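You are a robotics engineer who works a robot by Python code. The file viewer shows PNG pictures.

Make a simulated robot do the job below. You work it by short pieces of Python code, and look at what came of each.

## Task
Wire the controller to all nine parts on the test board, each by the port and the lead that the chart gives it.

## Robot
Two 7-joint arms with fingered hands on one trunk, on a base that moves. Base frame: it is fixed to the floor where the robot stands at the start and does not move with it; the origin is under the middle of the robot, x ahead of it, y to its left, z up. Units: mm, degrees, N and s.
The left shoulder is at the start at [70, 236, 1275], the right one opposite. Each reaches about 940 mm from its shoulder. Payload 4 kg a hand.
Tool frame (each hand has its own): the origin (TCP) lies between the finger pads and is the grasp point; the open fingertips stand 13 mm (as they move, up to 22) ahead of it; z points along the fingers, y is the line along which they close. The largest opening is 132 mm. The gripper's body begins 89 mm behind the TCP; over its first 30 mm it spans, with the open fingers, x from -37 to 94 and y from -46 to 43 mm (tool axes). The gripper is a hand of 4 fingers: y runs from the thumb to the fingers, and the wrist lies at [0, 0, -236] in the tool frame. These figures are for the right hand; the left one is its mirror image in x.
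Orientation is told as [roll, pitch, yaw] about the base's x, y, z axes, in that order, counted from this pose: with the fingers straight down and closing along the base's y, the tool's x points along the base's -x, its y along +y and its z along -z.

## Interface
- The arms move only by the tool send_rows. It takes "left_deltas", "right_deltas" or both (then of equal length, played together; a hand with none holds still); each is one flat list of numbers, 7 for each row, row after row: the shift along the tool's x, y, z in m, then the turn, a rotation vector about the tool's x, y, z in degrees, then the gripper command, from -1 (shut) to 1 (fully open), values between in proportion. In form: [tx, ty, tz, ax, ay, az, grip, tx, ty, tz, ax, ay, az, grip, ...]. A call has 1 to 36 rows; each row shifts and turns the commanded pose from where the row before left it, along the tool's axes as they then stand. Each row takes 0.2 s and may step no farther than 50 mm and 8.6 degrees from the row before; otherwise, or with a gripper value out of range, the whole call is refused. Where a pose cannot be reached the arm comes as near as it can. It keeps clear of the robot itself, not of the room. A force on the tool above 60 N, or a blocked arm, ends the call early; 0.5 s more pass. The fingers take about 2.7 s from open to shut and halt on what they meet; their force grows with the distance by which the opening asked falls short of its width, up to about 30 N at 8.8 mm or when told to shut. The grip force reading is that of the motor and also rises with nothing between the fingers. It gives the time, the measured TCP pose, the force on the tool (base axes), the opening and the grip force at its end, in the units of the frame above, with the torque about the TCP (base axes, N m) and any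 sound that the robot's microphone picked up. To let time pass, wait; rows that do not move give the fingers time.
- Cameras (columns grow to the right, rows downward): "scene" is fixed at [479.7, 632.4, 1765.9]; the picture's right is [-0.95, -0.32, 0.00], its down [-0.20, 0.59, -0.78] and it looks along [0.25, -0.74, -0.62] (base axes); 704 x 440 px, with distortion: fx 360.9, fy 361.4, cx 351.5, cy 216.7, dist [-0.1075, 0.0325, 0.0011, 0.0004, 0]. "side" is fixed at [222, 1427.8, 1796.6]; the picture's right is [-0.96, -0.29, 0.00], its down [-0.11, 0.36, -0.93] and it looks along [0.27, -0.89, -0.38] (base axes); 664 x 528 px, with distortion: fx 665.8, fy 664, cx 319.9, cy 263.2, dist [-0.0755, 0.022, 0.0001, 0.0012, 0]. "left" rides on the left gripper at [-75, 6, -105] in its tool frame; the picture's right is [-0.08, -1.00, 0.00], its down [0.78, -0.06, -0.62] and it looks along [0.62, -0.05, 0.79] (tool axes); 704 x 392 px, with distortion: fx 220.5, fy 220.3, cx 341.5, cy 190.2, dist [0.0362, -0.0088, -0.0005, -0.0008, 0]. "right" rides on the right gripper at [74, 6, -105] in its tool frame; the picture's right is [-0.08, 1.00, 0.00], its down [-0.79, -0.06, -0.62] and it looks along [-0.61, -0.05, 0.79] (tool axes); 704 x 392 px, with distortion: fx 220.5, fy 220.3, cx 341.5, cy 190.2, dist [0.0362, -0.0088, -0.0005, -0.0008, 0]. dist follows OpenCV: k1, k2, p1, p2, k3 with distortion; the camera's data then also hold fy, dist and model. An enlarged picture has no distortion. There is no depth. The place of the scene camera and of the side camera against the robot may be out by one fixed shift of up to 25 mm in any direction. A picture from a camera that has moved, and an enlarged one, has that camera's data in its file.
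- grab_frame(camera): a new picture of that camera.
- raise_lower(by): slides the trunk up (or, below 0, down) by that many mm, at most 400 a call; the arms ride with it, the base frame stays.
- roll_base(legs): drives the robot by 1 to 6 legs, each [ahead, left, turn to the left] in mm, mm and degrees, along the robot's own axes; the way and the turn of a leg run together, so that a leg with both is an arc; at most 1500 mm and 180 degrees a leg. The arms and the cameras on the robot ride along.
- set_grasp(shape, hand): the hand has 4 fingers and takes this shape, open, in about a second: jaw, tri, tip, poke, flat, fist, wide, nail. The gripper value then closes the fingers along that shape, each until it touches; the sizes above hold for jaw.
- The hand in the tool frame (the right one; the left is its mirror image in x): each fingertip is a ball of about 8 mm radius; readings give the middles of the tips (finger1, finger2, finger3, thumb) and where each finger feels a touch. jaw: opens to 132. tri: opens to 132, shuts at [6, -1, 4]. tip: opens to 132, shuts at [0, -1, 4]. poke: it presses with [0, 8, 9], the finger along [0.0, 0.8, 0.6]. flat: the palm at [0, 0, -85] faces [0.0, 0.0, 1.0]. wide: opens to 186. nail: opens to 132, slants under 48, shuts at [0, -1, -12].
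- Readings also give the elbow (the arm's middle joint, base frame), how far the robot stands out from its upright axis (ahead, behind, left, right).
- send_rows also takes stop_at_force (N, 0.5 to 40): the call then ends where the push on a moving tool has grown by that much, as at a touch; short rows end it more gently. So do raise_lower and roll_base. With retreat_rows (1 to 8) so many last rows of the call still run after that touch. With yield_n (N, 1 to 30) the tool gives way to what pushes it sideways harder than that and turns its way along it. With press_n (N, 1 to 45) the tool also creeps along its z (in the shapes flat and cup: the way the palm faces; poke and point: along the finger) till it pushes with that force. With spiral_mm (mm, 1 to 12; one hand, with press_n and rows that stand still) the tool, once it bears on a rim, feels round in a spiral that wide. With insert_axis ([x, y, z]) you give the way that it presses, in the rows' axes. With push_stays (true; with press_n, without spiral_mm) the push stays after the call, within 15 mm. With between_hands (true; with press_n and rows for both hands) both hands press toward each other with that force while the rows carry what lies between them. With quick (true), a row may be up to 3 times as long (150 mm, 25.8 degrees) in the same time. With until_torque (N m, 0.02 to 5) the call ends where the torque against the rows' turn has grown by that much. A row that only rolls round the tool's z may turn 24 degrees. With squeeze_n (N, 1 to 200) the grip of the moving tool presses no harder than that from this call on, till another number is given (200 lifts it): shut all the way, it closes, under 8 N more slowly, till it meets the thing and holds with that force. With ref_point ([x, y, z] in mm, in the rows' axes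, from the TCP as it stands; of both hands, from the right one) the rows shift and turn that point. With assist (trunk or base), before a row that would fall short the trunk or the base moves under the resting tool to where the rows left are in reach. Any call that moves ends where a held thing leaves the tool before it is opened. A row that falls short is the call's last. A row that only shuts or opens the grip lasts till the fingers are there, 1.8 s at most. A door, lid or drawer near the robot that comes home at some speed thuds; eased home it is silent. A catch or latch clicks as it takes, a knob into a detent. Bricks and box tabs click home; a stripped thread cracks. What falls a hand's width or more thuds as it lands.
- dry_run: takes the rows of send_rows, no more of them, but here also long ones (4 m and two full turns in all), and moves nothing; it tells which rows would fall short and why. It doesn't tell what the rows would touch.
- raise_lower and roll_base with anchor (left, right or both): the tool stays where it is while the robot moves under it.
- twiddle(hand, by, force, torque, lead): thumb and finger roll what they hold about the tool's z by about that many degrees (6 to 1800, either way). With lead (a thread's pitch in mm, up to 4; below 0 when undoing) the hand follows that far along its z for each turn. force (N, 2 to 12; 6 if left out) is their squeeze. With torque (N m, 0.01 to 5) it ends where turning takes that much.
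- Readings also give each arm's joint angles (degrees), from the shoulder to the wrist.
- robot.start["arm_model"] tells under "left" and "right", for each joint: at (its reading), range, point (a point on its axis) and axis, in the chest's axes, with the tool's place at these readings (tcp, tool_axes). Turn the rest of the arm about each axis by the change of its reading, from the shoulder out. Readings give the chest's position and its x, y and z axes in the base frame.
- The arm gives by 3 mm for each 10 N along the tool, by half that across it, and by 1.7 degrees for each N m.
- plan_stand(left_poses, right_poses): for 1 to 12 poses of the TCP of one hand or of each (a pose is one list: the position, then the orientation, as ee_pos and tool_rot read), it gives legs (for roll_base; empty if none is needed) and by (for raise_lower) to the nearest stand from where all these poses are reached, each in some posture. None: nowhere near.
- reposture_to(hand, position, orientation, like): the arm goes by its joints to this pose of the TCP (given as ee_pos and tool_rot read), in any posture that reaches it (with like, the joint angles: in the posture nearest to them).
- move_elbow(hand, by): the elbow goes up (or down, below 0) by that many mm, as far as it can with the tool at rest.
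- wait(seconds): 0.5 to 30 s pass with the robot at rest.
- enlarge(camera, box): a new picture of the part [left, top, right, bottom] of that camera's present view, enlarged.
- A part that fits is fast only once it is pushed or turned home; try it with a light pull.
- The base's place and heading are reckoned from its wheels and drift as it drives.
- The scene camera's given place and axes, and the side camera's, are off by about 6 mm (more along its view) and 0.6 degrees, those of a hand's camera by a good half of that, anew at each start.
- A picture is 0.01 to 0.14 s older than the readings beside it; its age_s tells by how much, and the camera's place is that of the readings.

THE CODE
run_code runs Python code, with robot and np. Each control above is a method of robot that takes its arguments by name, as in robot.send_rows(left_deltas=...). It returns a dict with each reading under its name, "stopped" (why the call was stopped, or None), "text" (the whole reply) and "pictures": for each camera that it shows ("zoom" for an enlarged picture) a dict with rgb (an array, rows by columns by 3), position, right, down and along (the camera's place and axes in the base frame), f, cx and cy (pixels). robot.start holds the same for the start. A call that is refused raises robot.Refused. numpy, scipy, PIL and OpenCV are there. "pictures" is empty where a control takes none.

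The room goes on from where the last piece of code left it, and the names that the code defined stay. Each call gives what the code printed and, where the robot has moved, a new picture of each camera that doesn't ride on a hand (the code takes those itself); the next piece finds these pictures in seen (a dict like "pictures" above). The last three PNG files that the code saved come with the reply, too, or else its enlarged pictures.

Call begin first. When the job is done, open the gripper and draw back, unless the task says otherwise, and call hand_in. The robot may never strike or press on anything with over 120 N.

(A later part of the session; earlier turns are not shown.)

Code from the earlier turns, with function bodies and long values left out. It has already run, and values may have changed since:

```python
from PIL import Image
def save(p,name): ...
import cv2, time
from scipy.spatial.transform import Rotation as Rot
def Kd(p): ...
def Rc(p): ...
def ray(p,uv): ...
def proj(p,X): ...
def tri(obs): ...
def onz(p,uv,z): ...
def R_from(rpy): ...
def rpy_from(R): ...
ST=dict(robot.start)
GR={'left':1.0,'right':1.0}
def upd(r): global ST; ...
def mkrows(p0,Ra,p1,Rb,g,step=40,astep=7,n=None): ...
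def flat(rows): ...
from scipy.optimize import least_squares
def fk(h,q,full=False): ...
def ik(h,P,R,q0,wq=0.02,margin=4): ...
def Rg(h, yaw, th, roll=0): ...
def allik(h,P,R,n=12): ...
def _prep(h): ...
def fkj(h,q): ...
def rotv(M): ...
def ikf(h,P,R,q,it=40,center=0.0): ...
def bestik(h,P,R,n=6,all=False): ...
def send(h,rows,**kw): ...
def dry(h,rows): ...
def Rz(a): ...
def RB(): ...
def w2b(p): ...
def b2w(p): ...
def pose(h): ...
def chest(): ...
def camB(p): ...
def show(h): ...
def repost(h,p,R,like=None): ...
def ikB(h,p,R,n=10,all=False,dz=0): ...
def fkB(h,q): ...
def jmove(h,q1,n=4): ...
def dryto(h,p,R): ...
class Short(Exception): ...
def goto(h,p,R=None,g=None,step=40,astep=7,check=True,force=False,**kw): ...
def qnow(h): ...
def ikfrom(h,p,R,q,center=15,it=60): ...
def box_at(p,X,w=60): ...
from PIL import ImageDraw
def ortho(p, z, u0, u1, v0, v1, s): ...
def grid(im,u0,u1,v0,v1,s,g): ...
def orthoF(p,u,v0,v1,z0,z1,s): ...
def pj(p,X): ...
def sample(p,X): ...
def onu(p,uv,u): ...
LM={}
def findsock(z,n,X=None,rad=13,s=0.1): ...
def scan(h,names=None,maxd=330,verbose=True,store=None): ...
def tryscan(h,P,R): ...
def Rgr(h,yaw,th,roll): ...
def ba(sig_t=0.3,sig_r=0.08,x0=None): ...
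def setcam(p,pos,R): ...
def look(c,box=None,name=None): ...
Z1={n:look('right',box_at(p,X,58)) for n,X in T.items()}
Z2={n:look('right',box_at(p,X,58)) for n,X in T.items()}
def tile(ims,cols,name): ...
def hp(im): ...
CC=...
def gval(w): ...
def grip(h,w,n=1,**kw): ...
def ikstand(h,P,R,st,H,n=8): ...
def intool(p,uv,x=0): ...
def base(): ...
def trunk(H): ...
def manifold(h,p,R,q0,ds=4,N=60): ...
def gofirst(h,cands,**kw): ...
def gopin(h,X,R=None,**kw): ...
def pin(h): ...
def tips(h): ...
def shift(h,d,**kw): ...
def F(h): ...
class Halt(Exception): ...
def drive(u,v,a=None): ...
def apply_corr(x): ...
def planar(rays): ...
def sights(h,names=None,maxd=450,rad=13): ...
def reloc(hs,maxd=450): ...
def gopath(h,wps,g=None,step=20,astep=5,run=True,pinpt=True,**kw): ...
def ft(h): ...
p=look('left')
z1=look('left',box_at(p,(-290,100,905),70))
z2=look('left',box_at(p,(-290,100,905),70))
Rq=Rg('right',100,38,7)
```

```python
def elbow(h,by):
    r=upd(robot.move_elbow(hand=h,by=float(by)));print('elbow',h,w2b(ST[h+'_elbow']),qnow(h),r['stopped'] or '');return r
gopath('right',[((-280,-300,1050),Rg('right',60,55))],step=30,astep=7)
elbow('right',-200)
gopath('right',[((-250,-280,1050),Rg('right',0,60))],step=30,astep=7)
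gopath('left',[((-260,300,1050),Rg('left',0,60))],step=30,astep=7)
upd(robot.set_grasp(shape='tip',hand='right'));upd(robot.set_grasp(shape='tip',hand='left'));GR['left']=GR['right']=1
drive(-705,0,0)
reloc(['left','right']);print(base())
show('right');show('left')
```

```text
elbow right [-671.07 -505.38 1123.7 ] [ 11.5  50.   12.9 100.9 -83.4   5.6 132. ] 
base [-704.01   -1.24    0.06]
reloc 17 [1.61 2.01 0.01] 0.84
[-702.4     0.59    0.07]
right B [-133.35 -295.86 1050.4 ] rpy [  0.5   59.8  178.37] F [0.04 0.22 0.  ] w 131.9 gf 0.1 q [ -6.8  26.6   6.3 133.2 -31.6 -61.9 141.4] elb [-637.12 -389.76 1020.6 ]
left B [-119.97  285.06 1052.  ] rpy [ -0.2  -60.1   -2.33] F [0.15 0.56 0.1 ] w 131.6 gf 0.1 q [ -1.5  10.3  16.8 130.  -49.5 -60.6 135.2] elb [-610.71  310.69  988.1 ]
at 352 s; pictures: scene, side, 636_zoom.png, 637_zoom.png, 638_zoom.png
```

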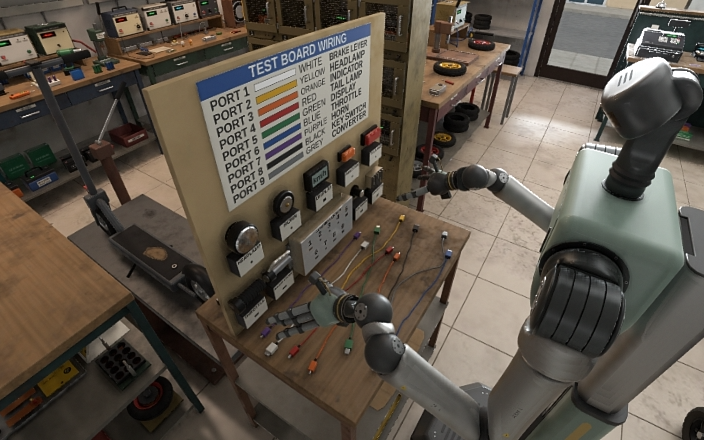

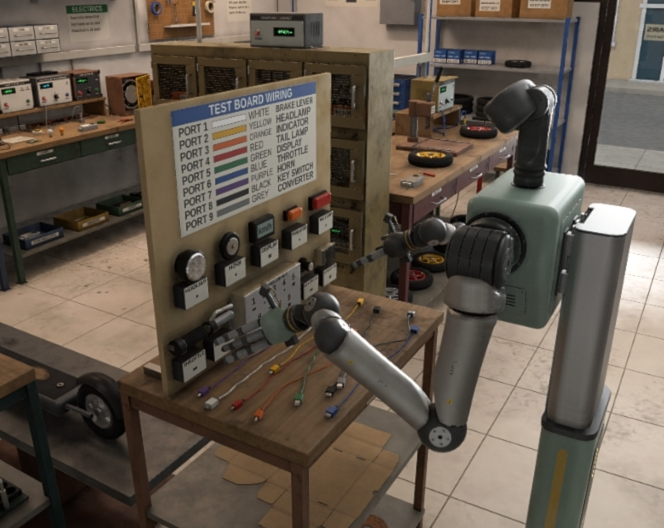

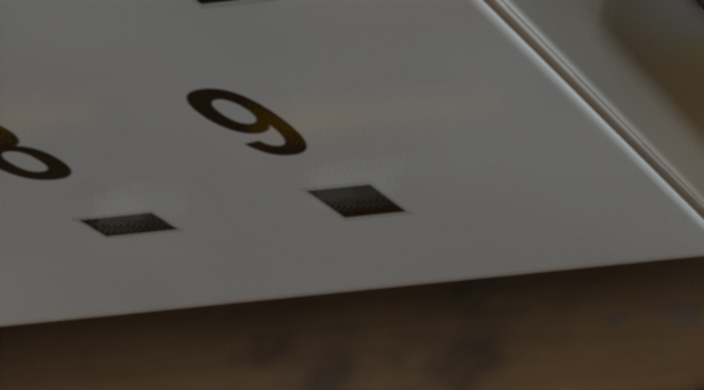

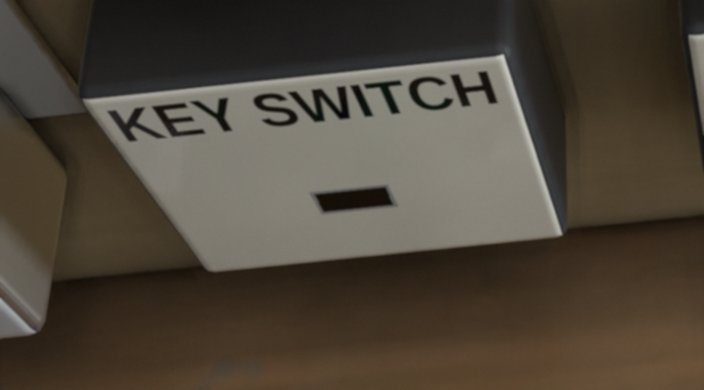

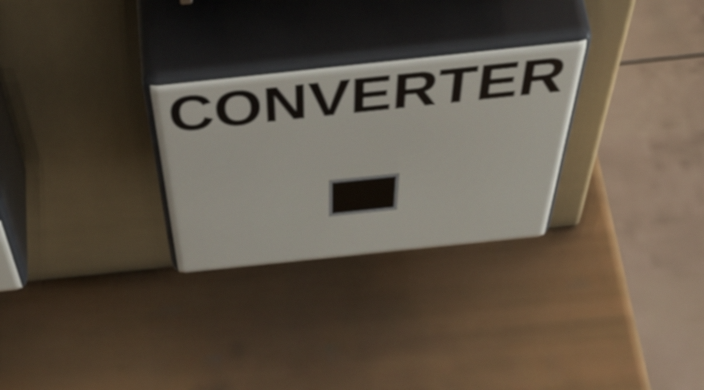

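```python
from scipy.ndimage import map_coordinates
from scipy.spatial import ConvexHull
# L,W,H of the body; length,width,height of the tip
DIM={'round':[26,14,14,10,5,5],'flat':[26,19,14,10,14,4.5],'sq':[26,18,14,12,11,7.5]}
KIND=dict(purple='round',yellow='round',orange='round',red='round',white='flat',blue='flat',black='flat',green='sq',grey='sq')
_S=np.array([[a,b,c] for a in(-1,1) for b in(-1,1) for c in(-1,1)],float)
def parts(d,kind):
    L,Wd,H,lt,wt,ht=d;r=1.0
    body=(_S*[L/2-r,Wd/2-r,H/2-r],r)
    if kind=='round':
        a=np.linspace(0,2*np.pi,16,endpoint=False)
        ring=lambda x,q:np.c_[np.full(16,x),q*np.cos(a),q*np.sin(a)]
        tip=(np.vstack([ring(L/2,wt/2),ring(L/2+lt-1.2,wt/2),ring(L/2+lt,wt/2-1.0)]),0)
    else:
        rect=lambda x,w,h:np.array([[x,a*w/2,b*h/2] for a in(-1,1) for b in(-1,1)])
        tip=(np.vstack([rect(L/2,wt,ht),rect(L/2+lt-1.3,wt,ht),rect(L/2+lt,wt-1.8,ht-1.8)]),0)
    a=np.linspace(0,2*np.pi,12,endpoint=False)
    ring=lambda x,q:np.c_[np.full(12,x),q*np.cos(a),q*np.sin(a)]
    return body,tip,(np.vstack([ring(-L/2,4.0),ring(-L/2-10,2.6)]),0)
def inhull(eq,pts,m=0): return (pts@eq[:,:2].T+eq[:,2]).max(1)<m
def samples(z,X,R,d,kind,occ=(),ds=5):
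    P=parts(d,kind);hs=[];out=[]
    dep=(X-z['position'])@Rc(z)[:,2];sc=z['f']/dep
    for pts,r in P:
        uv=pj(z,X+pts@R.T);hs.append((ConvexHull(uv),uv))
    front=(z['position']-X)@R[:,0]>d[0]/2;rear=(z['position']-X)@R[:,0]<-d[0]/2
    for k in(0,1):
        hull,uv=hs[k];vs=hull.vertices;r=P[k][1]
        for i,j in zip(vs,np.roll(vs,-1)):
            e=uv[j]-uv[i];l=np.linalg.norm(e)
            if l<3: continue
            if k==1 and max(P[1][0][i][0],P[1][0][j][0])<d[0]/2+.01: continue
            n=np.array([e[1],-e[0]])/l;t=(np.arange(max(1,int(l/ds)))+.5)/max(1,int(l/ds))
            q=uv[i]+t[:,None]*e+n*r*sc;ok=np.ones(len(t),bool)
            if k==0:
                if front: ok&=~inhull(hs[1][0].equations,q,3)
                if rear: ok&=~inhull(hs[2][0].equations,q,4)
            elif not front: ok&=~inhull(hs[0][0].equations,q,sc+3)
            for eq,m in occ: ok&=~inhull(eq,q,m)
            ok&=(q[:,0]>3)&(q[:,0]<z['rgb'].shape[1]-4)&(q[:,1]>3)&(q[:,1]<z['rgb'].shape[0]-4)
            for tt,qq in zip(t[ok],q[ok]): out.append((k,i,j,tt,qq,n,r*sc))
    return out,sc
def prep(z,sig=1.2):
    if ('pp',sig) not in z:
        im=np.sqrt(z['rgb'].astype(np.float32)/255)*255
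        z[('pp',sig)]=cv2.GaussianBlur(im,(0,0),sig)
    return z[('pp',sig)]
def profile(im,q,n,s):
    pts=(q[:,None,:]+s[None,:,None]*n[:,None,:]).astype(np.float32)
    return cv2.remap(im,pts[...,0],pts[...,1],cv2.INTER_LINEAR,borderMode=cv2.BORDER_REPLICATE)
def xpose(x,X0,Ra): return X0+Ra@x[:3],Ra@Rot.from_rotvec(np.radians(x[3:6])).as_matrix()
def fitplug(zs,X0,Ra,kind,sig,occs=None,rng_mm=(2.5,1.5,1,.6,.4,.4),fitdim=False):
    d0=np.array(DIM[kind],float);x=np.zeros(12);sig=np.r_[sig,[1,1,1,1,1,1] if fitdim else np.zeros(6)];fr=sig>0
    occs=occs or [()]*len(zs)
    for rm in rng_mm:
        X,R=xpose(x,X0,Ra);data=[]
        for z,occ in zip(zs,occs):
            sm,sc=samples(z,X,R,d0+x[6:],kind,occ)
            q=np.array([s[4] for s in sm]);n=np.array([s[5] for s in sm]);rp=max(3,rm*sc);s=np.arange(-rp-1,rp+1.01,.5)
            pr=profile(prep(z),q,n,s);g=np.linalg.norm(pr[:,4:]-pr[:,:-4],axis=2);ss=s[2:-2]
            k=(g*np.exp(-.5*(ss/rp)**2)).argmax(1);gm=g[np.arange(len(k)),k]
            data.append((z,np.array([s_[0] for s_ in sm]),np.array([s_[1:4] for s_ in sm]),q+ss[k][:,None]*n,n,np.array([s_[6] for s_ in sm]),np.clip(gm/12,0,1),sc))
        def f(y,raw=False):
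            xx=x.copy();xx[fr]=y;X,R=xpose(xx,X0,Ra);P=parts(d0+xx[6:],kind);es=[]
            for z,k,ijt,tgt,n,ro,w,sc in data:
                uv=pj(z,X+np.vstack([P[0][0],P[1][0]])@R.T);i=ijt[:,0].astype(int)+8*k;j=ijt[:,1].astype(int)+8*k
                q=uv[i]+(uv[j]-uv[i])*ijt[:,2:3];e=(((q-tgt)*n).sum(1)+ro)/sc
                es.append(e if raw else e*w/0.12)
            return np.concatenate(es) if raw else np.r_[np.concatenate(es),2.5*y/sig[fr]]
        x[fr]=least_squares(f,x[fr],loss='cauchy',f_scale=max(1.5,rm*3),x_scale=1).x
    e=f(x[fr],True);X,R=xpose(x,X0,Ra)
    return X,R,dict(x=x,inl=float((np.abs(e)<.25).mean()),n=len(e),d=d0+x[6:])
def overlay(z,X,R,kind,d=None,occ=(),marks=()):
    im=np.ascontiguousarray(z['rgb']).astype(np.uint8).copy();d=DIM[kind] if d is None else d
    for s in samples(z,X,R,d,kind,occ,ds=7)[0]: cv2.circle(im,tuple(np.round(s[4]).astype(int)),1,(0,255,255) if s[0]==0 else (255,0,255),-1)
    for M in marks: cv2.drawMarker(im,tuple(np.round(pj(z,np.array(M,float))).astype(int)),(0,255,0),cv2.MARKER_CROSS,12,1)
    return im
ims=[]
for n,c in CC.items():
    X=np.array([tri([(Z1[n],a),(Z2[n],b)])[0] for a,b in c]);d=(X[1]+X[2]-X[0]-X[3]);ce=X[:4].mean(0);ce[2]=889
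    X,R,I=fitplug([Z1[n],Z2[n]],ce,Rz(np.degrees(np.arctan2(d[1],d[0]))),KIND[n],[3,3,2,2,2,5],fitdim=True,rng_mm=(1.5,1,1,.6,.6,.4,.4))
    print(n,X,Rot.from_matrix(R).as_euler('xyz',degrees=True),I['d'],I['inl']);ims+=[overlay(Z1[n],X,R,KIND[n],I['d'])[60:330,150:560],overlay(Z2[n],X,R,KIND[n],I['d'])[60:330,150:560]]
tile(ims,4,'a.png')
```

```text
yellow [-104.32 -312.8   888.83] [ -3.73  -0.69 -81.22] [26.02 13.12 14.28  9.7   2.85  5.  ] 0.859375
black [-173.73 -291.07  888.59] [  7.45   0.39 -76.97] [25.27 15.   17.45  9.69 13.54  3.36] 0.8625954198473282
green [ -59.79 -203.37  889.16] [ -1.46   0.25 -70.85] [24.76 18.53 13.56 12.53 11.62  8.35] 0.9419642857142857
white [ -62.78 -112.98  888.86] [ -0.04   0.05 -90.09] [25.98 18.61 13.74  8.   14.3   4.13] 0.821917808219178
at 352 s; pictures: a.png
```

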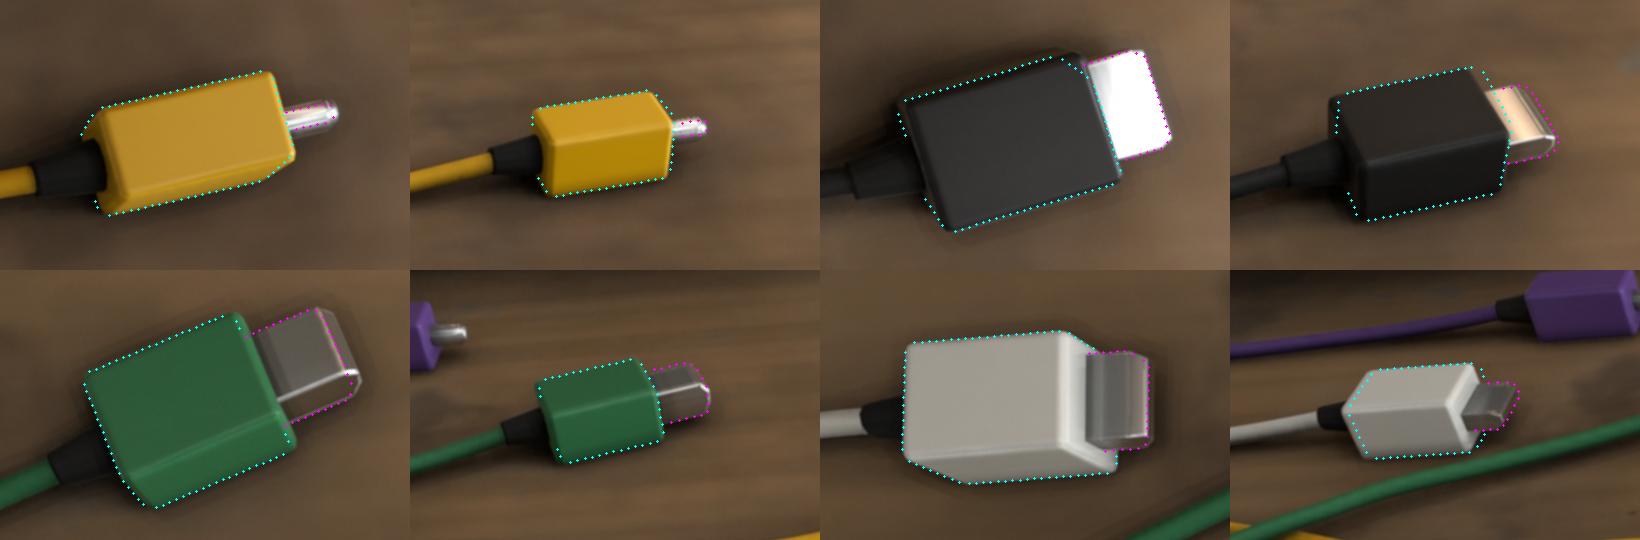

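```python
def plugview(z,X,R,zo,s=0.1,ex=(-26,32,-15,15)):
    xs=np.arange(ex[0],ex[1],s);ys=np.arange(ex[3],ex[2],-s);Y,Xx=np.meshgrid(ys,xs,indexing='ij')
    im=sample(z,X+np.stack([Xx,Y,np.full_like(Y,zo)],-1)@R.T)
    I=Image.fromarray(im);D=ImageDraw.Draw(I,'RGBA')
    for x in range(int(np.ceil(ex[0]/5)*5),ex[1],5): q=(x-ex[0])/s;D.line([q,0,q,I.height],fill=(0,255,255,60));D.text((q+2,0),str(x),fill=(255,255,0))
    for y in range(int(np.ceil(ex[2]/5)*5),ex[3],5): q=(ex[3]-y)/s;D.line([0,q,I.width,q],fill=(0,255,255,60));D.text((0,q),str(y),fill=(255,255,0))
    return np.array(I)
ims=[]
for n,X,a,zt in [('yellow',(-104.3,-312.8,889),-81.2,0),('black',(-173.2,-291,889),-77,2.2),('green',(-59.8,-203.4,889),-70.9,3.7)]:
    ims+=[plugview(Z1[n],np.array(X),Rz(a),6.7),plugview(Z1[n],np.array(X),Rz(a),zt)]
tile(ims,2,'a.png')
```

```text
at 352 s; pictures: a.png
```

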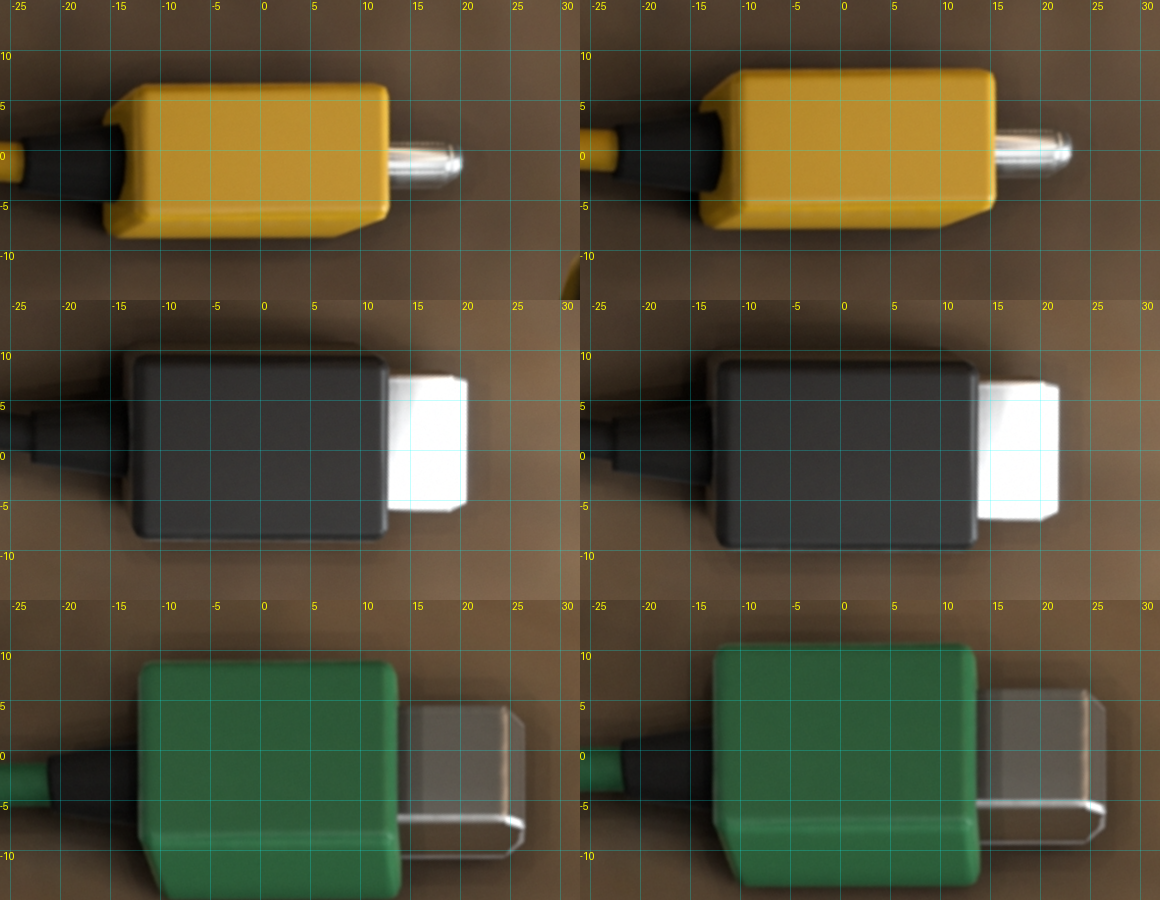

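```python
DIM={'round':[25.6,13.6,13.8,10,5,5],'flat':[25.6,18.8,13.8,9,14,4.3],'sq':[25.6,18,13.8,13,11.3,8]}
ZP=889.0
def edgescore(z,X,R,kind,occ=(),sig=2.0):
    sm,sc=samples(z,X,R,DIM[kind],kind,occ,ds=8)
    q=np.array([s[4] for s in sm]);n=np.array([s[5] for s in sm]);pr=profile(prep(z,sig),q,n,np.array([-sig*1.3,sig*1.3]))
    return np.sqrt(np.linalg.norm(pr[:,1]-pr[:,0],axis=1)).mean()
def fingerocc(z,h):
    P,R=z['tool'];T=np.array(ST[h+'_fingertips']);out=[]
    sp=np.array([[np.cos(a)*np.cos(b),np.sin(a)*np.cos(b),np.sin(b)] for a in np.linspace(0,6.28,12,endpoint=False) for b in(-1.1,-.5,0,.5,1.1)])
    for i,sg in((1,1),(3,-1)):
        pts=np.vstack([T[i]+9*sp,T[i]+[0,sg*15,-12]+11*sp]);out.append((ConvexHull(pj(z,P+pts@R.T)).equations,4))
    return out
def findplug(h,col,X,yaw,rad=4,yr=12,name=None):
    p=look(h);X=np.array([X[0],X[1],ZP]);k=KIND[col]
    z=look(h,box_at(p,X+Rz(yaw)@[3,0,0],max(58,45*220/np.linalg.norm(X-p['position']))));occ=fingerocc(z,h)
    best=(-1,)
    for a in np.arange(-yr,yr+.1,4):
        for du in np.arange(-rad,rad+.1,1):
            for dv in np.arange(-rad,rad+.1,1):
                s=edgescore(z,X+[du,dv,0],Rz(yaw+a),k,occ,4.0)
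                if s>best[0]: best=(s,X+[du,dv,0],yaw+a)
    X,R,I=fitplug([z],best[1],Rz(best[2]),k,[2,2,0,0,0,4],[occ],rng_mm=(1,.6,.4,.4))
    a=np.degrees(np.arctan2(R[1,0],R[0,0]));print(col,'at',X,'yaw',round(a,1),'inl',round(I['inl'],2))
    im=overlay(z,X,R,k,occ=occ)
    if name: Image.fromarray(im).save(name)
    return X,a,im
def tablemap(name='m.png',hs=('left','right'),b=(-370,40,-410,410,0.7)):
    ims=[ortho(look(h),888,*b) for h in hs]
    tile([np.array(grid(i,*b,50)) for i in ims],1,name)
for nm,P,y in [('greyR',(-279,-310,892),-85),('blackR',(-173,-291,892),-77),('blueR',(-322,-230,892),-90),('p9',(-18,-72,955),0)]:
    for v0 in (0,-120):
        for H in (1250,1330):
            m,q=ikstand('left',P,Rg('left',y,52,4),(-702,v0,0),H);print(nm,v0,H,round(m),None if q is None else q.round())
```

```text
greyR 0 1250 23 [ 44.  -0. -67.  89. -46. -31. 138.]
greyR 0 1330 23 [ 40.   0. -73.  80. -35. -25. 128.]
greyR -120 1250 27 [ 46.  20. -69. 107. -47. -24. 145.]
greyR -120 1330 -1 None
blackR 0 1250 22 [ 49.  -1. -63.  76. -44. -27. 135.]
blackR 0 1330 21 [ 45.  -2. -69.  67. -34. -20. 127.]
blackR -120 1250 30 [ 49.  18. -64.  94. -46. -20. 142.]
blackR -120 1330 37 [ 37.  14. -58.  84. -43. -21. 125.]
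blueR 0 1250 30 [ 43.  13. -68. 105. -50. -27. 142.]
blueR 0 1330 32 [ 26.   9. -58.  96. -49. -30. 119.]
blueR -120 1250 26 [ 36.  30. -58. 118. -56. -20. 140.]
blueR -120 1330 35 [ 30.  30. -62. 109. -46. -18. 126.]
p9 0 1250 26 [ 49.   3. -68.  86.  23. -83. 132.]
p9 0 1330 25 [ 44.   2. -72.  78.  28. -74. 132.]
p9 -120 1250 35 [ 37.  13. -55.  99.  39. -80. 105.]
p9 -120 1330 37 [  76.   20. -100.   91.  -47.  -61. -131.]
at 352 s; pictures: none, as the robot has not moved
```

```python
def park(h):
    s=1 if h=='left' else -1;b=base()
    P=np.array([-190,b[1]+s*520,1060])
    for R in (Rg(h,s*15,62),Rg(h,s*35,62),Rg(h,0,70)):
        try: gopath(h,[(P,R)],step=35,astep=7);return
        except Short as e: last=e
    raise last
park('right');show('right')
grip('left',38,2,squeeze_n=200)
TH=52
gopath('left',[((-220,50,1010),Rg('left',-45,55)),((-279,-310,945),Rg('left',-85,TH,4))],step=30,astep=6);show('left')
p=look('left',None,'a.png')
b=(-350,-150,-400,-200,0.4);grid(ortho(p,896,*b),*b,20).save('b.png')
```

```text
right B [-194.89 -519.04 1062.2 ] rpy [  0.2   62.   165.37] F [-0.5   0.27 -0.3 ] w 131.9 gf 0.1 q [-22.1  32.4  41.4 127.6 -46.7 -41.9 154.7] elb [-716.7  -442.26 1057.8 ]
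left B [-278.55 -306.98  948.4 ] rpy [  6.4  -51.8  -90.03] F [ 0.79 -0.92 -0.2 ] w 37.7 gf 0.1 q [ 25.2  -8.  -47.2  86.9 -53.5 -43.  115.4] elb [-466.74  165.41 1030.3 ]
at 363 s; pictures: scene, side, a.png, b.png
```

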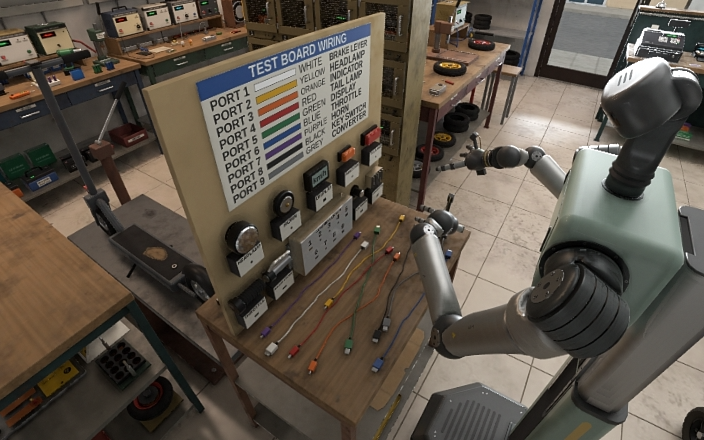

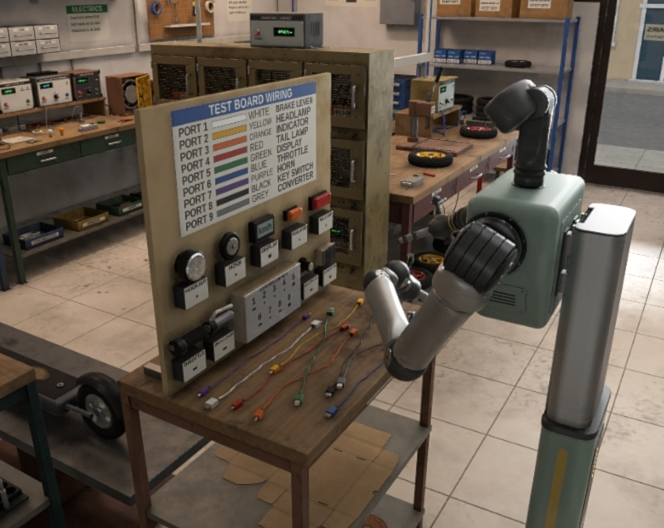

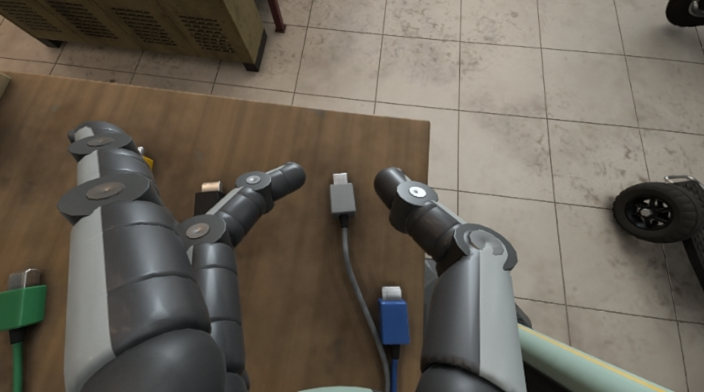

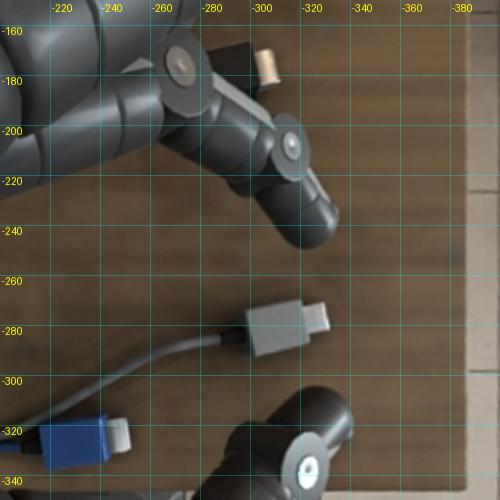

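```python
def settle(h,X,R,tol=0.5,n=3,**kw):
    for i in range(n):
        e=np.linalg.norm(pin(h)-X);ea=np.degrees(np.linalg.norm(rotv(R@pose(h)[1].T)))
        if e<tol and ea<0.5: break
        r=gopin(h,X,R,force=True,check=False,**kw)
        if r['stopped']: return False
    return True
gopin('left',(-176,-288,925),Rg('left',-77,TH,4),step=25);show('left')
X,a,im=findplug('left','black',(-176,-289),-78,name='a.png');print(tips('left'))
look('left',None,'b.png');
```

```text
left B [-174.65 -283.22  928.1 ] rpy [  6.7  -51.7  -82.33] F [-0.44  0.08  0.8 ] w 37.7 gf 0.1 q [ 30.9  -8.2 -42.7  74.3 -46.4 -38.1 109.4] elb [-438.67  163.81 1045.3 ]
black at [-174.71 -290.41  889.  ] yaw -77.6 inl 0.97
[[ -78.08 -266.96  959.95]
 [-146.55 -280.72  927.09]
 [ -81.45 -239.    923.07]
 [-201.37 -293.08  923.71]]
at 364 s; pictures: scene, side, a.png, b.png
```

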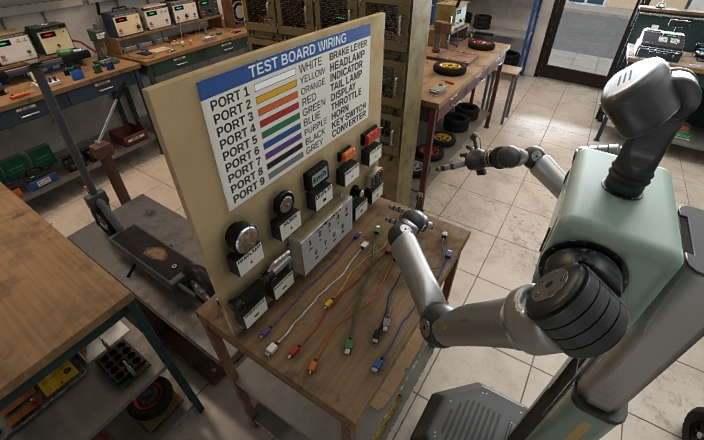

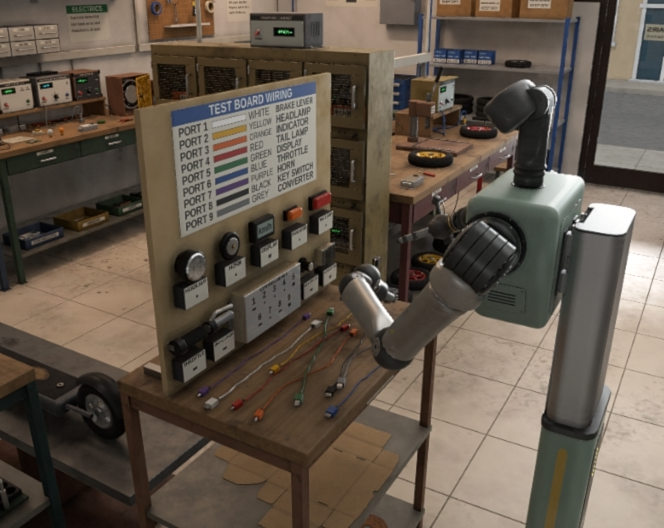

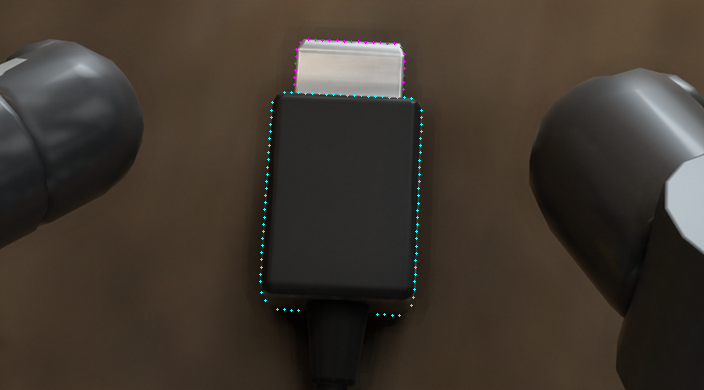

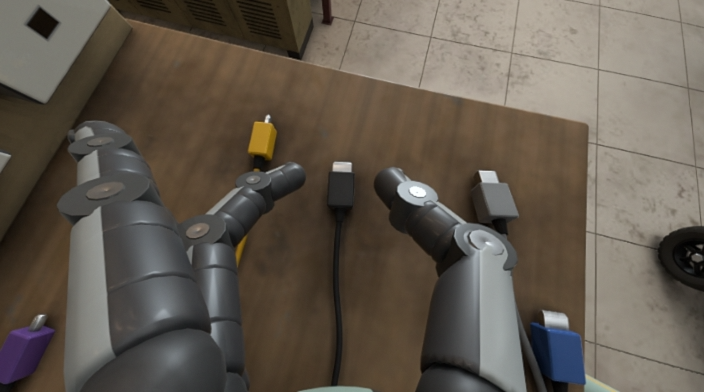

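```python
TH,RO=50,4.5
def descend(h,col,X,a,th=TH,ro=RO,back=3.5,zp=892.2,gap=10):
    R=Rg(h,a,th,ro);G=np.array([X[0],X[1],0])-Rz(a)@[back,0,0]
    grip(h,DIM[KIND[col]][1]+gap,1,squeeze_n=200)
    gopin(h,G+[0,0,zp+14],R,step=12,check=False);settle(h,G+[0,0,zp+14],R,tol=1,n=1)
    r=gopin(h,G+[0,0,zp+1.5],R,step=4,stop_at_force=4,check=False)
    if not r['stopped']: settle(h,G+[0,0,zp],R,tol=.5,n=2,stop_at_force=3)
    print('pin err',pin(h)-G-[0,0,zp],'tips z',tips(h)[:,2],'F',F(h))
descend('left','black',X,a)
X,a,im0=findplug('left','black',X,a,rad=1,yr=0)
P,R=pose('left');HELD={'left':dict(col='black',X=R.T@(X-P),R=R.T@Rz(a))};print(HELD)
send('left',[[0,0,0,0,0,0,gval(8)]]*2);print(ft('left'),F('left'))
z=look('left',[283,135,400,200]);im1=overlay(z,X,Rz(a),'flat')
shift('left',[0,0,35],step=10);print(ft('left'));upd(robot.wait(seconds=2));print(ft('left'))
z=look('left',[283,135,400,200]);P,R=pose('left');im2=overlay(z,P+R@HELD['left']['X'],R@HELD['left']['R'],'flat')
tile([im0,im1,im2],2,'a.png')
```

```text
pin err [ 0.63  1.15 -0.68] tips z [927.18 892.55 892.62 891.02] F [-0.03  0.1   3.1 ]
black at [-175.28 -290.58  889.  ] yaw -77.5 inl 0.97
{'left': {'col': 'black', 'X': array([-1.11, -2.64,  9.5 ]), 'R': array([[-0.65,  0.06, -0.76],
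       [ 0.  ,  1.  ,  0.08],
       [ 0.76,  0.05, -0.65]])}}
(13.6, 13.2, [[-22.1, 87.8, -1.7], [-0.2, 15.3, 5.4], [23.1, 91.3, -3.2], [0.0, -16.7, 2.9]]) [1.4  0.93 2.5 ]
(13.8, 8.8, [[-23.3, 78.3, 4.6], [-1.0, 14.0, 4.6], [23.0, 80.4, 2.7], [-0.2, -17.4, 4.1]])
(13.8, 8.8, [[-23.3, 78.3, 4.6], [-1.0, 14.0, 4.6], [23.0, 80.4, 2.7], [-0.2, -17.4, 4.1]])
at 374 s; pictures: scene, side, a.png
```

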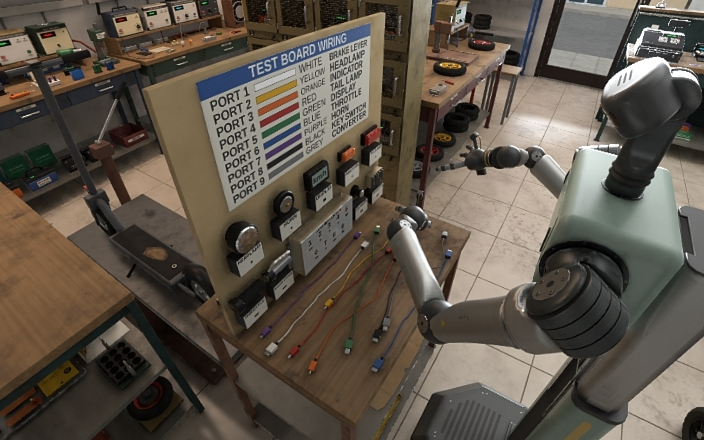

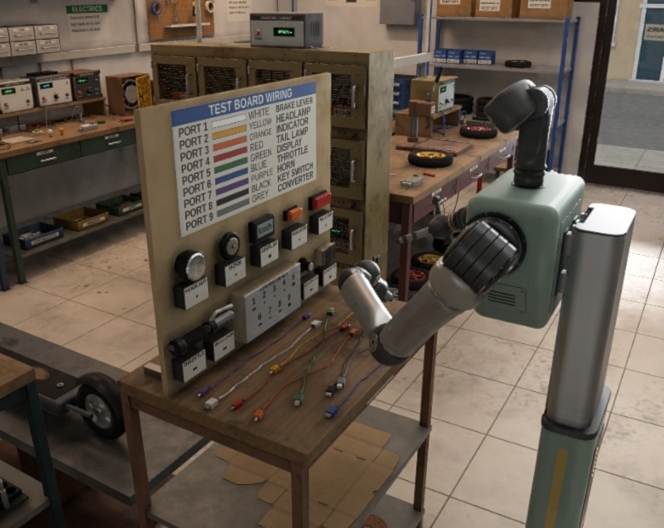

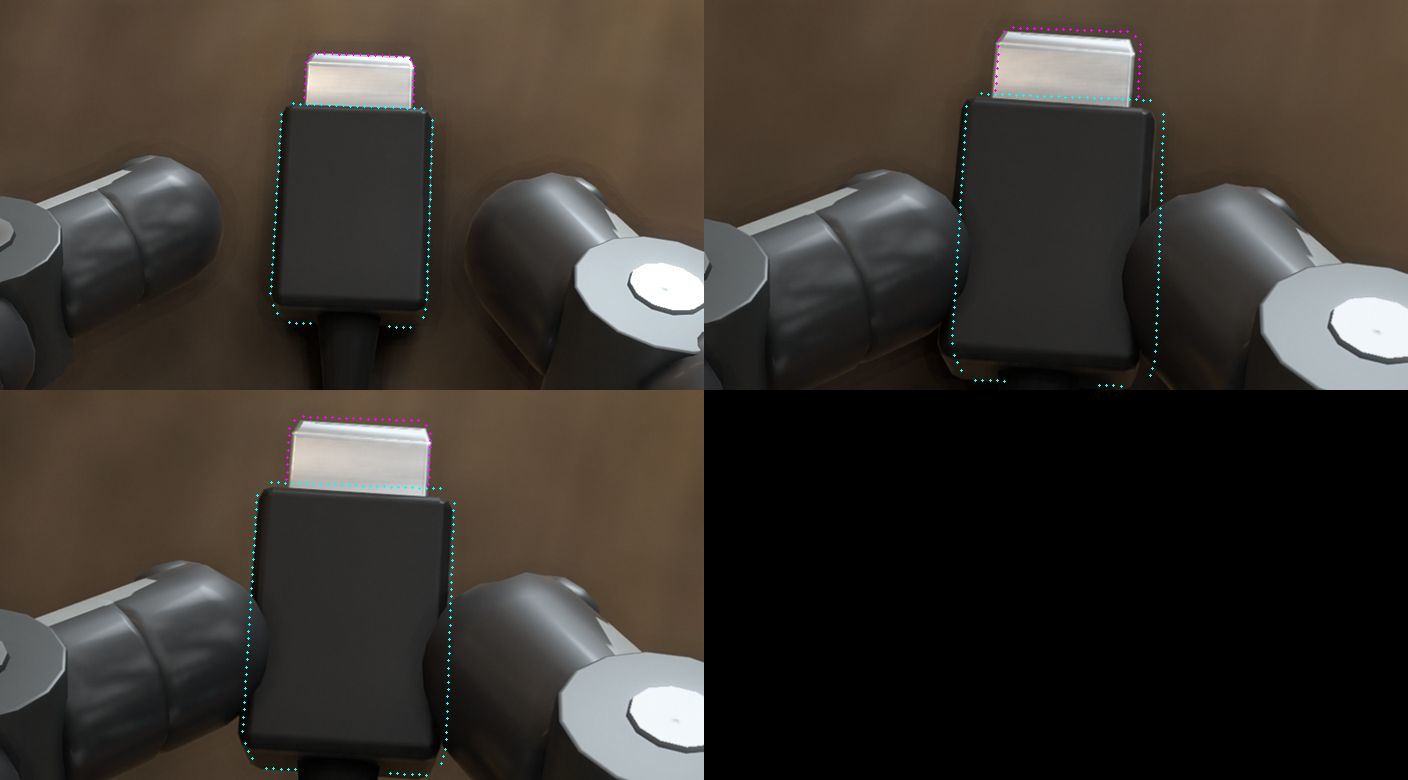

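```python
def tool_for(h,Xp,Rp=np.eye(3)):
    Hh=HELD[h];R=Rp@Hh['R'].T;return np.array(Xp,float)-R@Hh['X'],R
def plugpose(h): P,R=pose(h);return P+R@HELD[h]['X'],R@HELD[h]['R']
def nose(h): k=KIND[HELD[h]['col']];return DIM[k][0]/2+DIM[k][3]
def refit(h,sig=(.8,1,.5,2,2,2),store=True,rng_mm=(1,.6,.4,.3)):
    k=KIND[HELD[h]['col']];X,R=plugpose(h);p=look(h);z=look(h,box_at(p,X+R@[5,0,0],64));occ=fingerocc(z,h)
    X2,R2,I=fitplug([z],X,R,k,list(sig),[occ],rng_mm=rng_mm);P,Rt=pose(h)
    print('refit',I['x'][:6],'inl',round(I['inl'],2),I['n'])
    if store: HELD[h].update(X=Rt.T@(X2-P),R=Rt.T@R2)
    return z,X2,R2,occ
def camfix(h,maxd=260,names=None):
    # shift (and small turn) to add to what the hand camera reckons, from the sockets in view
    p,S_=sights(h,names=names,maxd=maxd,rad=9);c=p['position']
    def f(x):
        Rr=Rot.from_rotvec(np.radians(x[3:])).as_matrix()
        return np.r_[np.concatenate([np.cross(LM[n]-(o+x[:3]),Rr@v)/.1 for n,o,v,_ in S_]),x[:3]/1.0,x[3:]/.15]
    if not S_: print('no sockets');return (lambda X:X),np.zeros(6)
    s=least_squares(f,np.zeros(6),loss='soft_l1',f_scale=2);x=s.x;Rr=Rot.from_rotvec(np.radians(x[3:])).as_matrix()
    print('camfix',[n for n,*_ in S_],x,'res',(np.abs(s.fun[:-6]).max()*.1).round(2))
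    return (lambda X:c+x[:3]+Rr@(X-c)),x
send('left',[[0,0,0,0,0,0,-1]]*2,squeeze_n=25);print(ft('left'))
P1,R1=tool_for('left',LM['p8']-[nose('left')+25,0,0])
gopath('left',[(pose('left')[0]+[0,30,45],pose('left')[1]),((-150,-110,975),Rg('left',-35,TH,RO)),(P1+[-30,0,5],R1),(P1,R1)],pinpt=False,step=20,astep=5)
goto('left',P1,R1,force=True);show('left')
z,X,R,occ=refit('left');fix,x=camfix('left')
tipc=fix(X+R@[nose('left'),0,0]);print('tip-sock',tipc-LM['p8'],'rpy',Rot.from_matrix(R).as_euler('xyz',degrees=True));print(tips('left'))
Image.fromarray(overlay(z,X,R,'flat',occ=occ)).save('a.png');look('left',None,'b.png');
```

```text
(13.9, 11.2, [[-23.3, 78.3, 4.6], [-1.0, 14.0, 4.6], [22.8, 78.9, 3.4], [-0.2, -17.4, 4.1]])
left B [-55.66 -20.25 957.7 ] rpy [  6.9  -49.5   -5.63] F [-0.28  0.23  0.3 ] w 13.8 gf 10.9 q [ 42.9  13.7 -73.   94.2  22.1 -80.9 138.1] elb [-392.09  288.35 1084.  ]
refit [-0.43  0.49 -1.77  1.19 -1.53 -1.51] inl 0.99 131
camfix ['p6', 'p7', 'p8', 'p9', 'key'] [ 0.49  0.12  0.19 -0.04 -0.    0.05] res 0.1
tip-sock [-25.86   1.37  -1.4 ] rpy [ 1.27 -1.61 -1.8 ]
[[-36.58  56.53 978.56]
 [-51.41  -6.15 956.59]
 [-66.5   59.   943.17]
 [-52.51 -37.42 953.85]]
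at 380 s; pictures: scene, side, a.png, b.png
```

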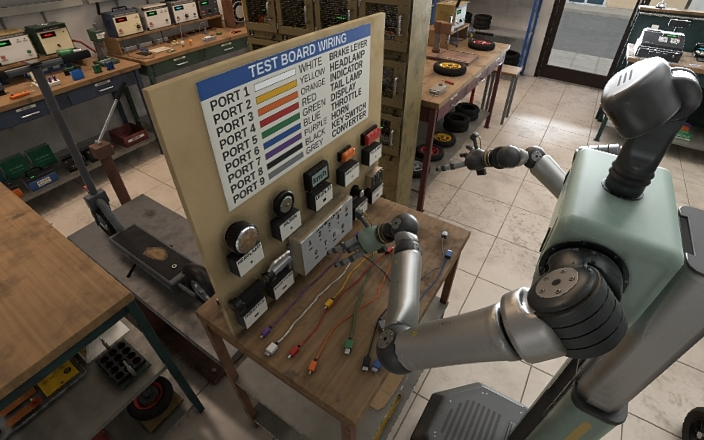

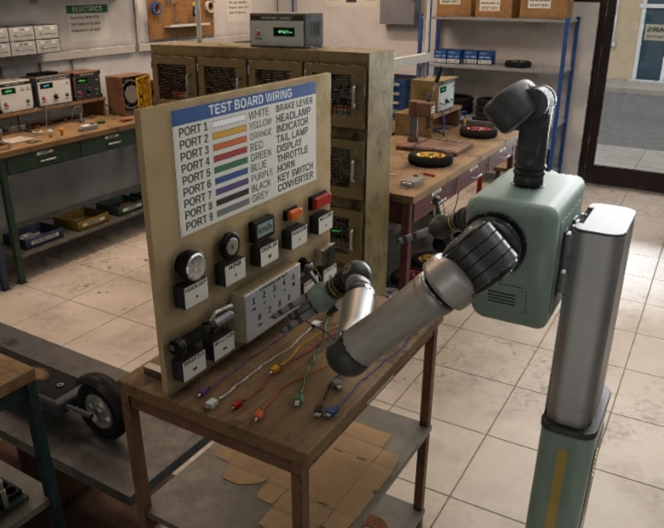

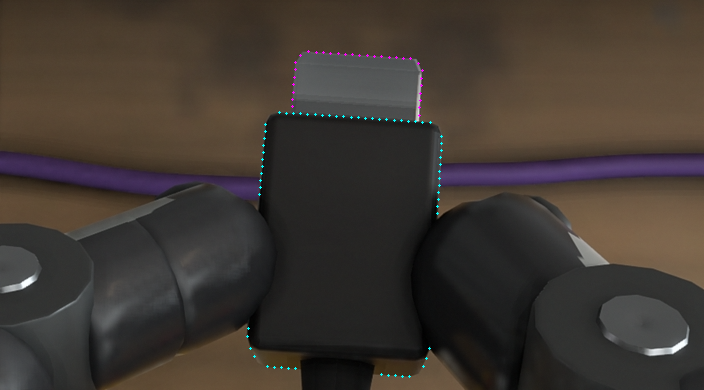

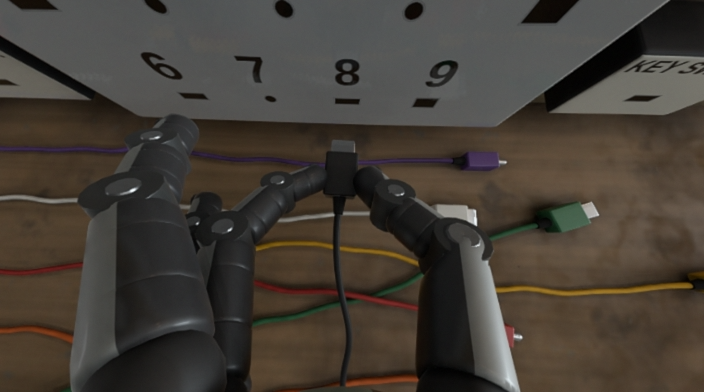

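```python
def fixed(z,x):
    z=dict(z);Rr=Rot.from_rotvec(np.radians(x[3:])).as_matrix();setcam(z,z['position']+x[:3],Rr@Rc(z));return z
gopath('right',[((-190,-400,1010),Rg('right',45,75)),((-135,-235,965),Rg('right',65,88))],step=30,astep=7);show('right')
upd(robot.wait(seconds=.5))
p=look('right',None,'b.png');fr,xr=camfix('right',maxd=420)
z,X,R,occ=refit('left',store=False);fl,xl=camfix('left')
zr=fixed(look('right',box_at(p,X+[15,0,0],58)),xr);zl=fixed(z,xl)
Xf=fl(X);Image.fromarray(overlay(zr,Xf,R,'flat',marks=[LM['p8'],LM['p7'],LM['p9']])).resize((1408,780),Image.BICUBIC).save('a.png')
```

```text
right B [-133.92 -238.94  968.5 ] rpy [   1.6    88.4  -113.63] F [0.75 0.64 0.1 ] w 131.9 gf 0.1 q [ 11.6  40.4  -7.1  74.1 -63.7  38.1 102. ] elb [-547.36 -458.15 1074.  ]
camfix ['p2', 'p3', 'p4', 'p5', 'p7', 'p8', 'p9', 'key', 'conv'] [-0.41  1.18 -0.15  0.03  0.07  0.01] res 0.21
refit [ 0.33 -0.21 -0.12 -0.16 -0.1   0.06] inl 0.99 130
camfix ['p3', 'p4', 'p6', 'p7', 'p8', 'p9', 'key'] [-0.2   0.38 -0.08  0.08  0.11  0.04] res 0.05
at 384 s; pictures: scene, side, b.png, a.png
```

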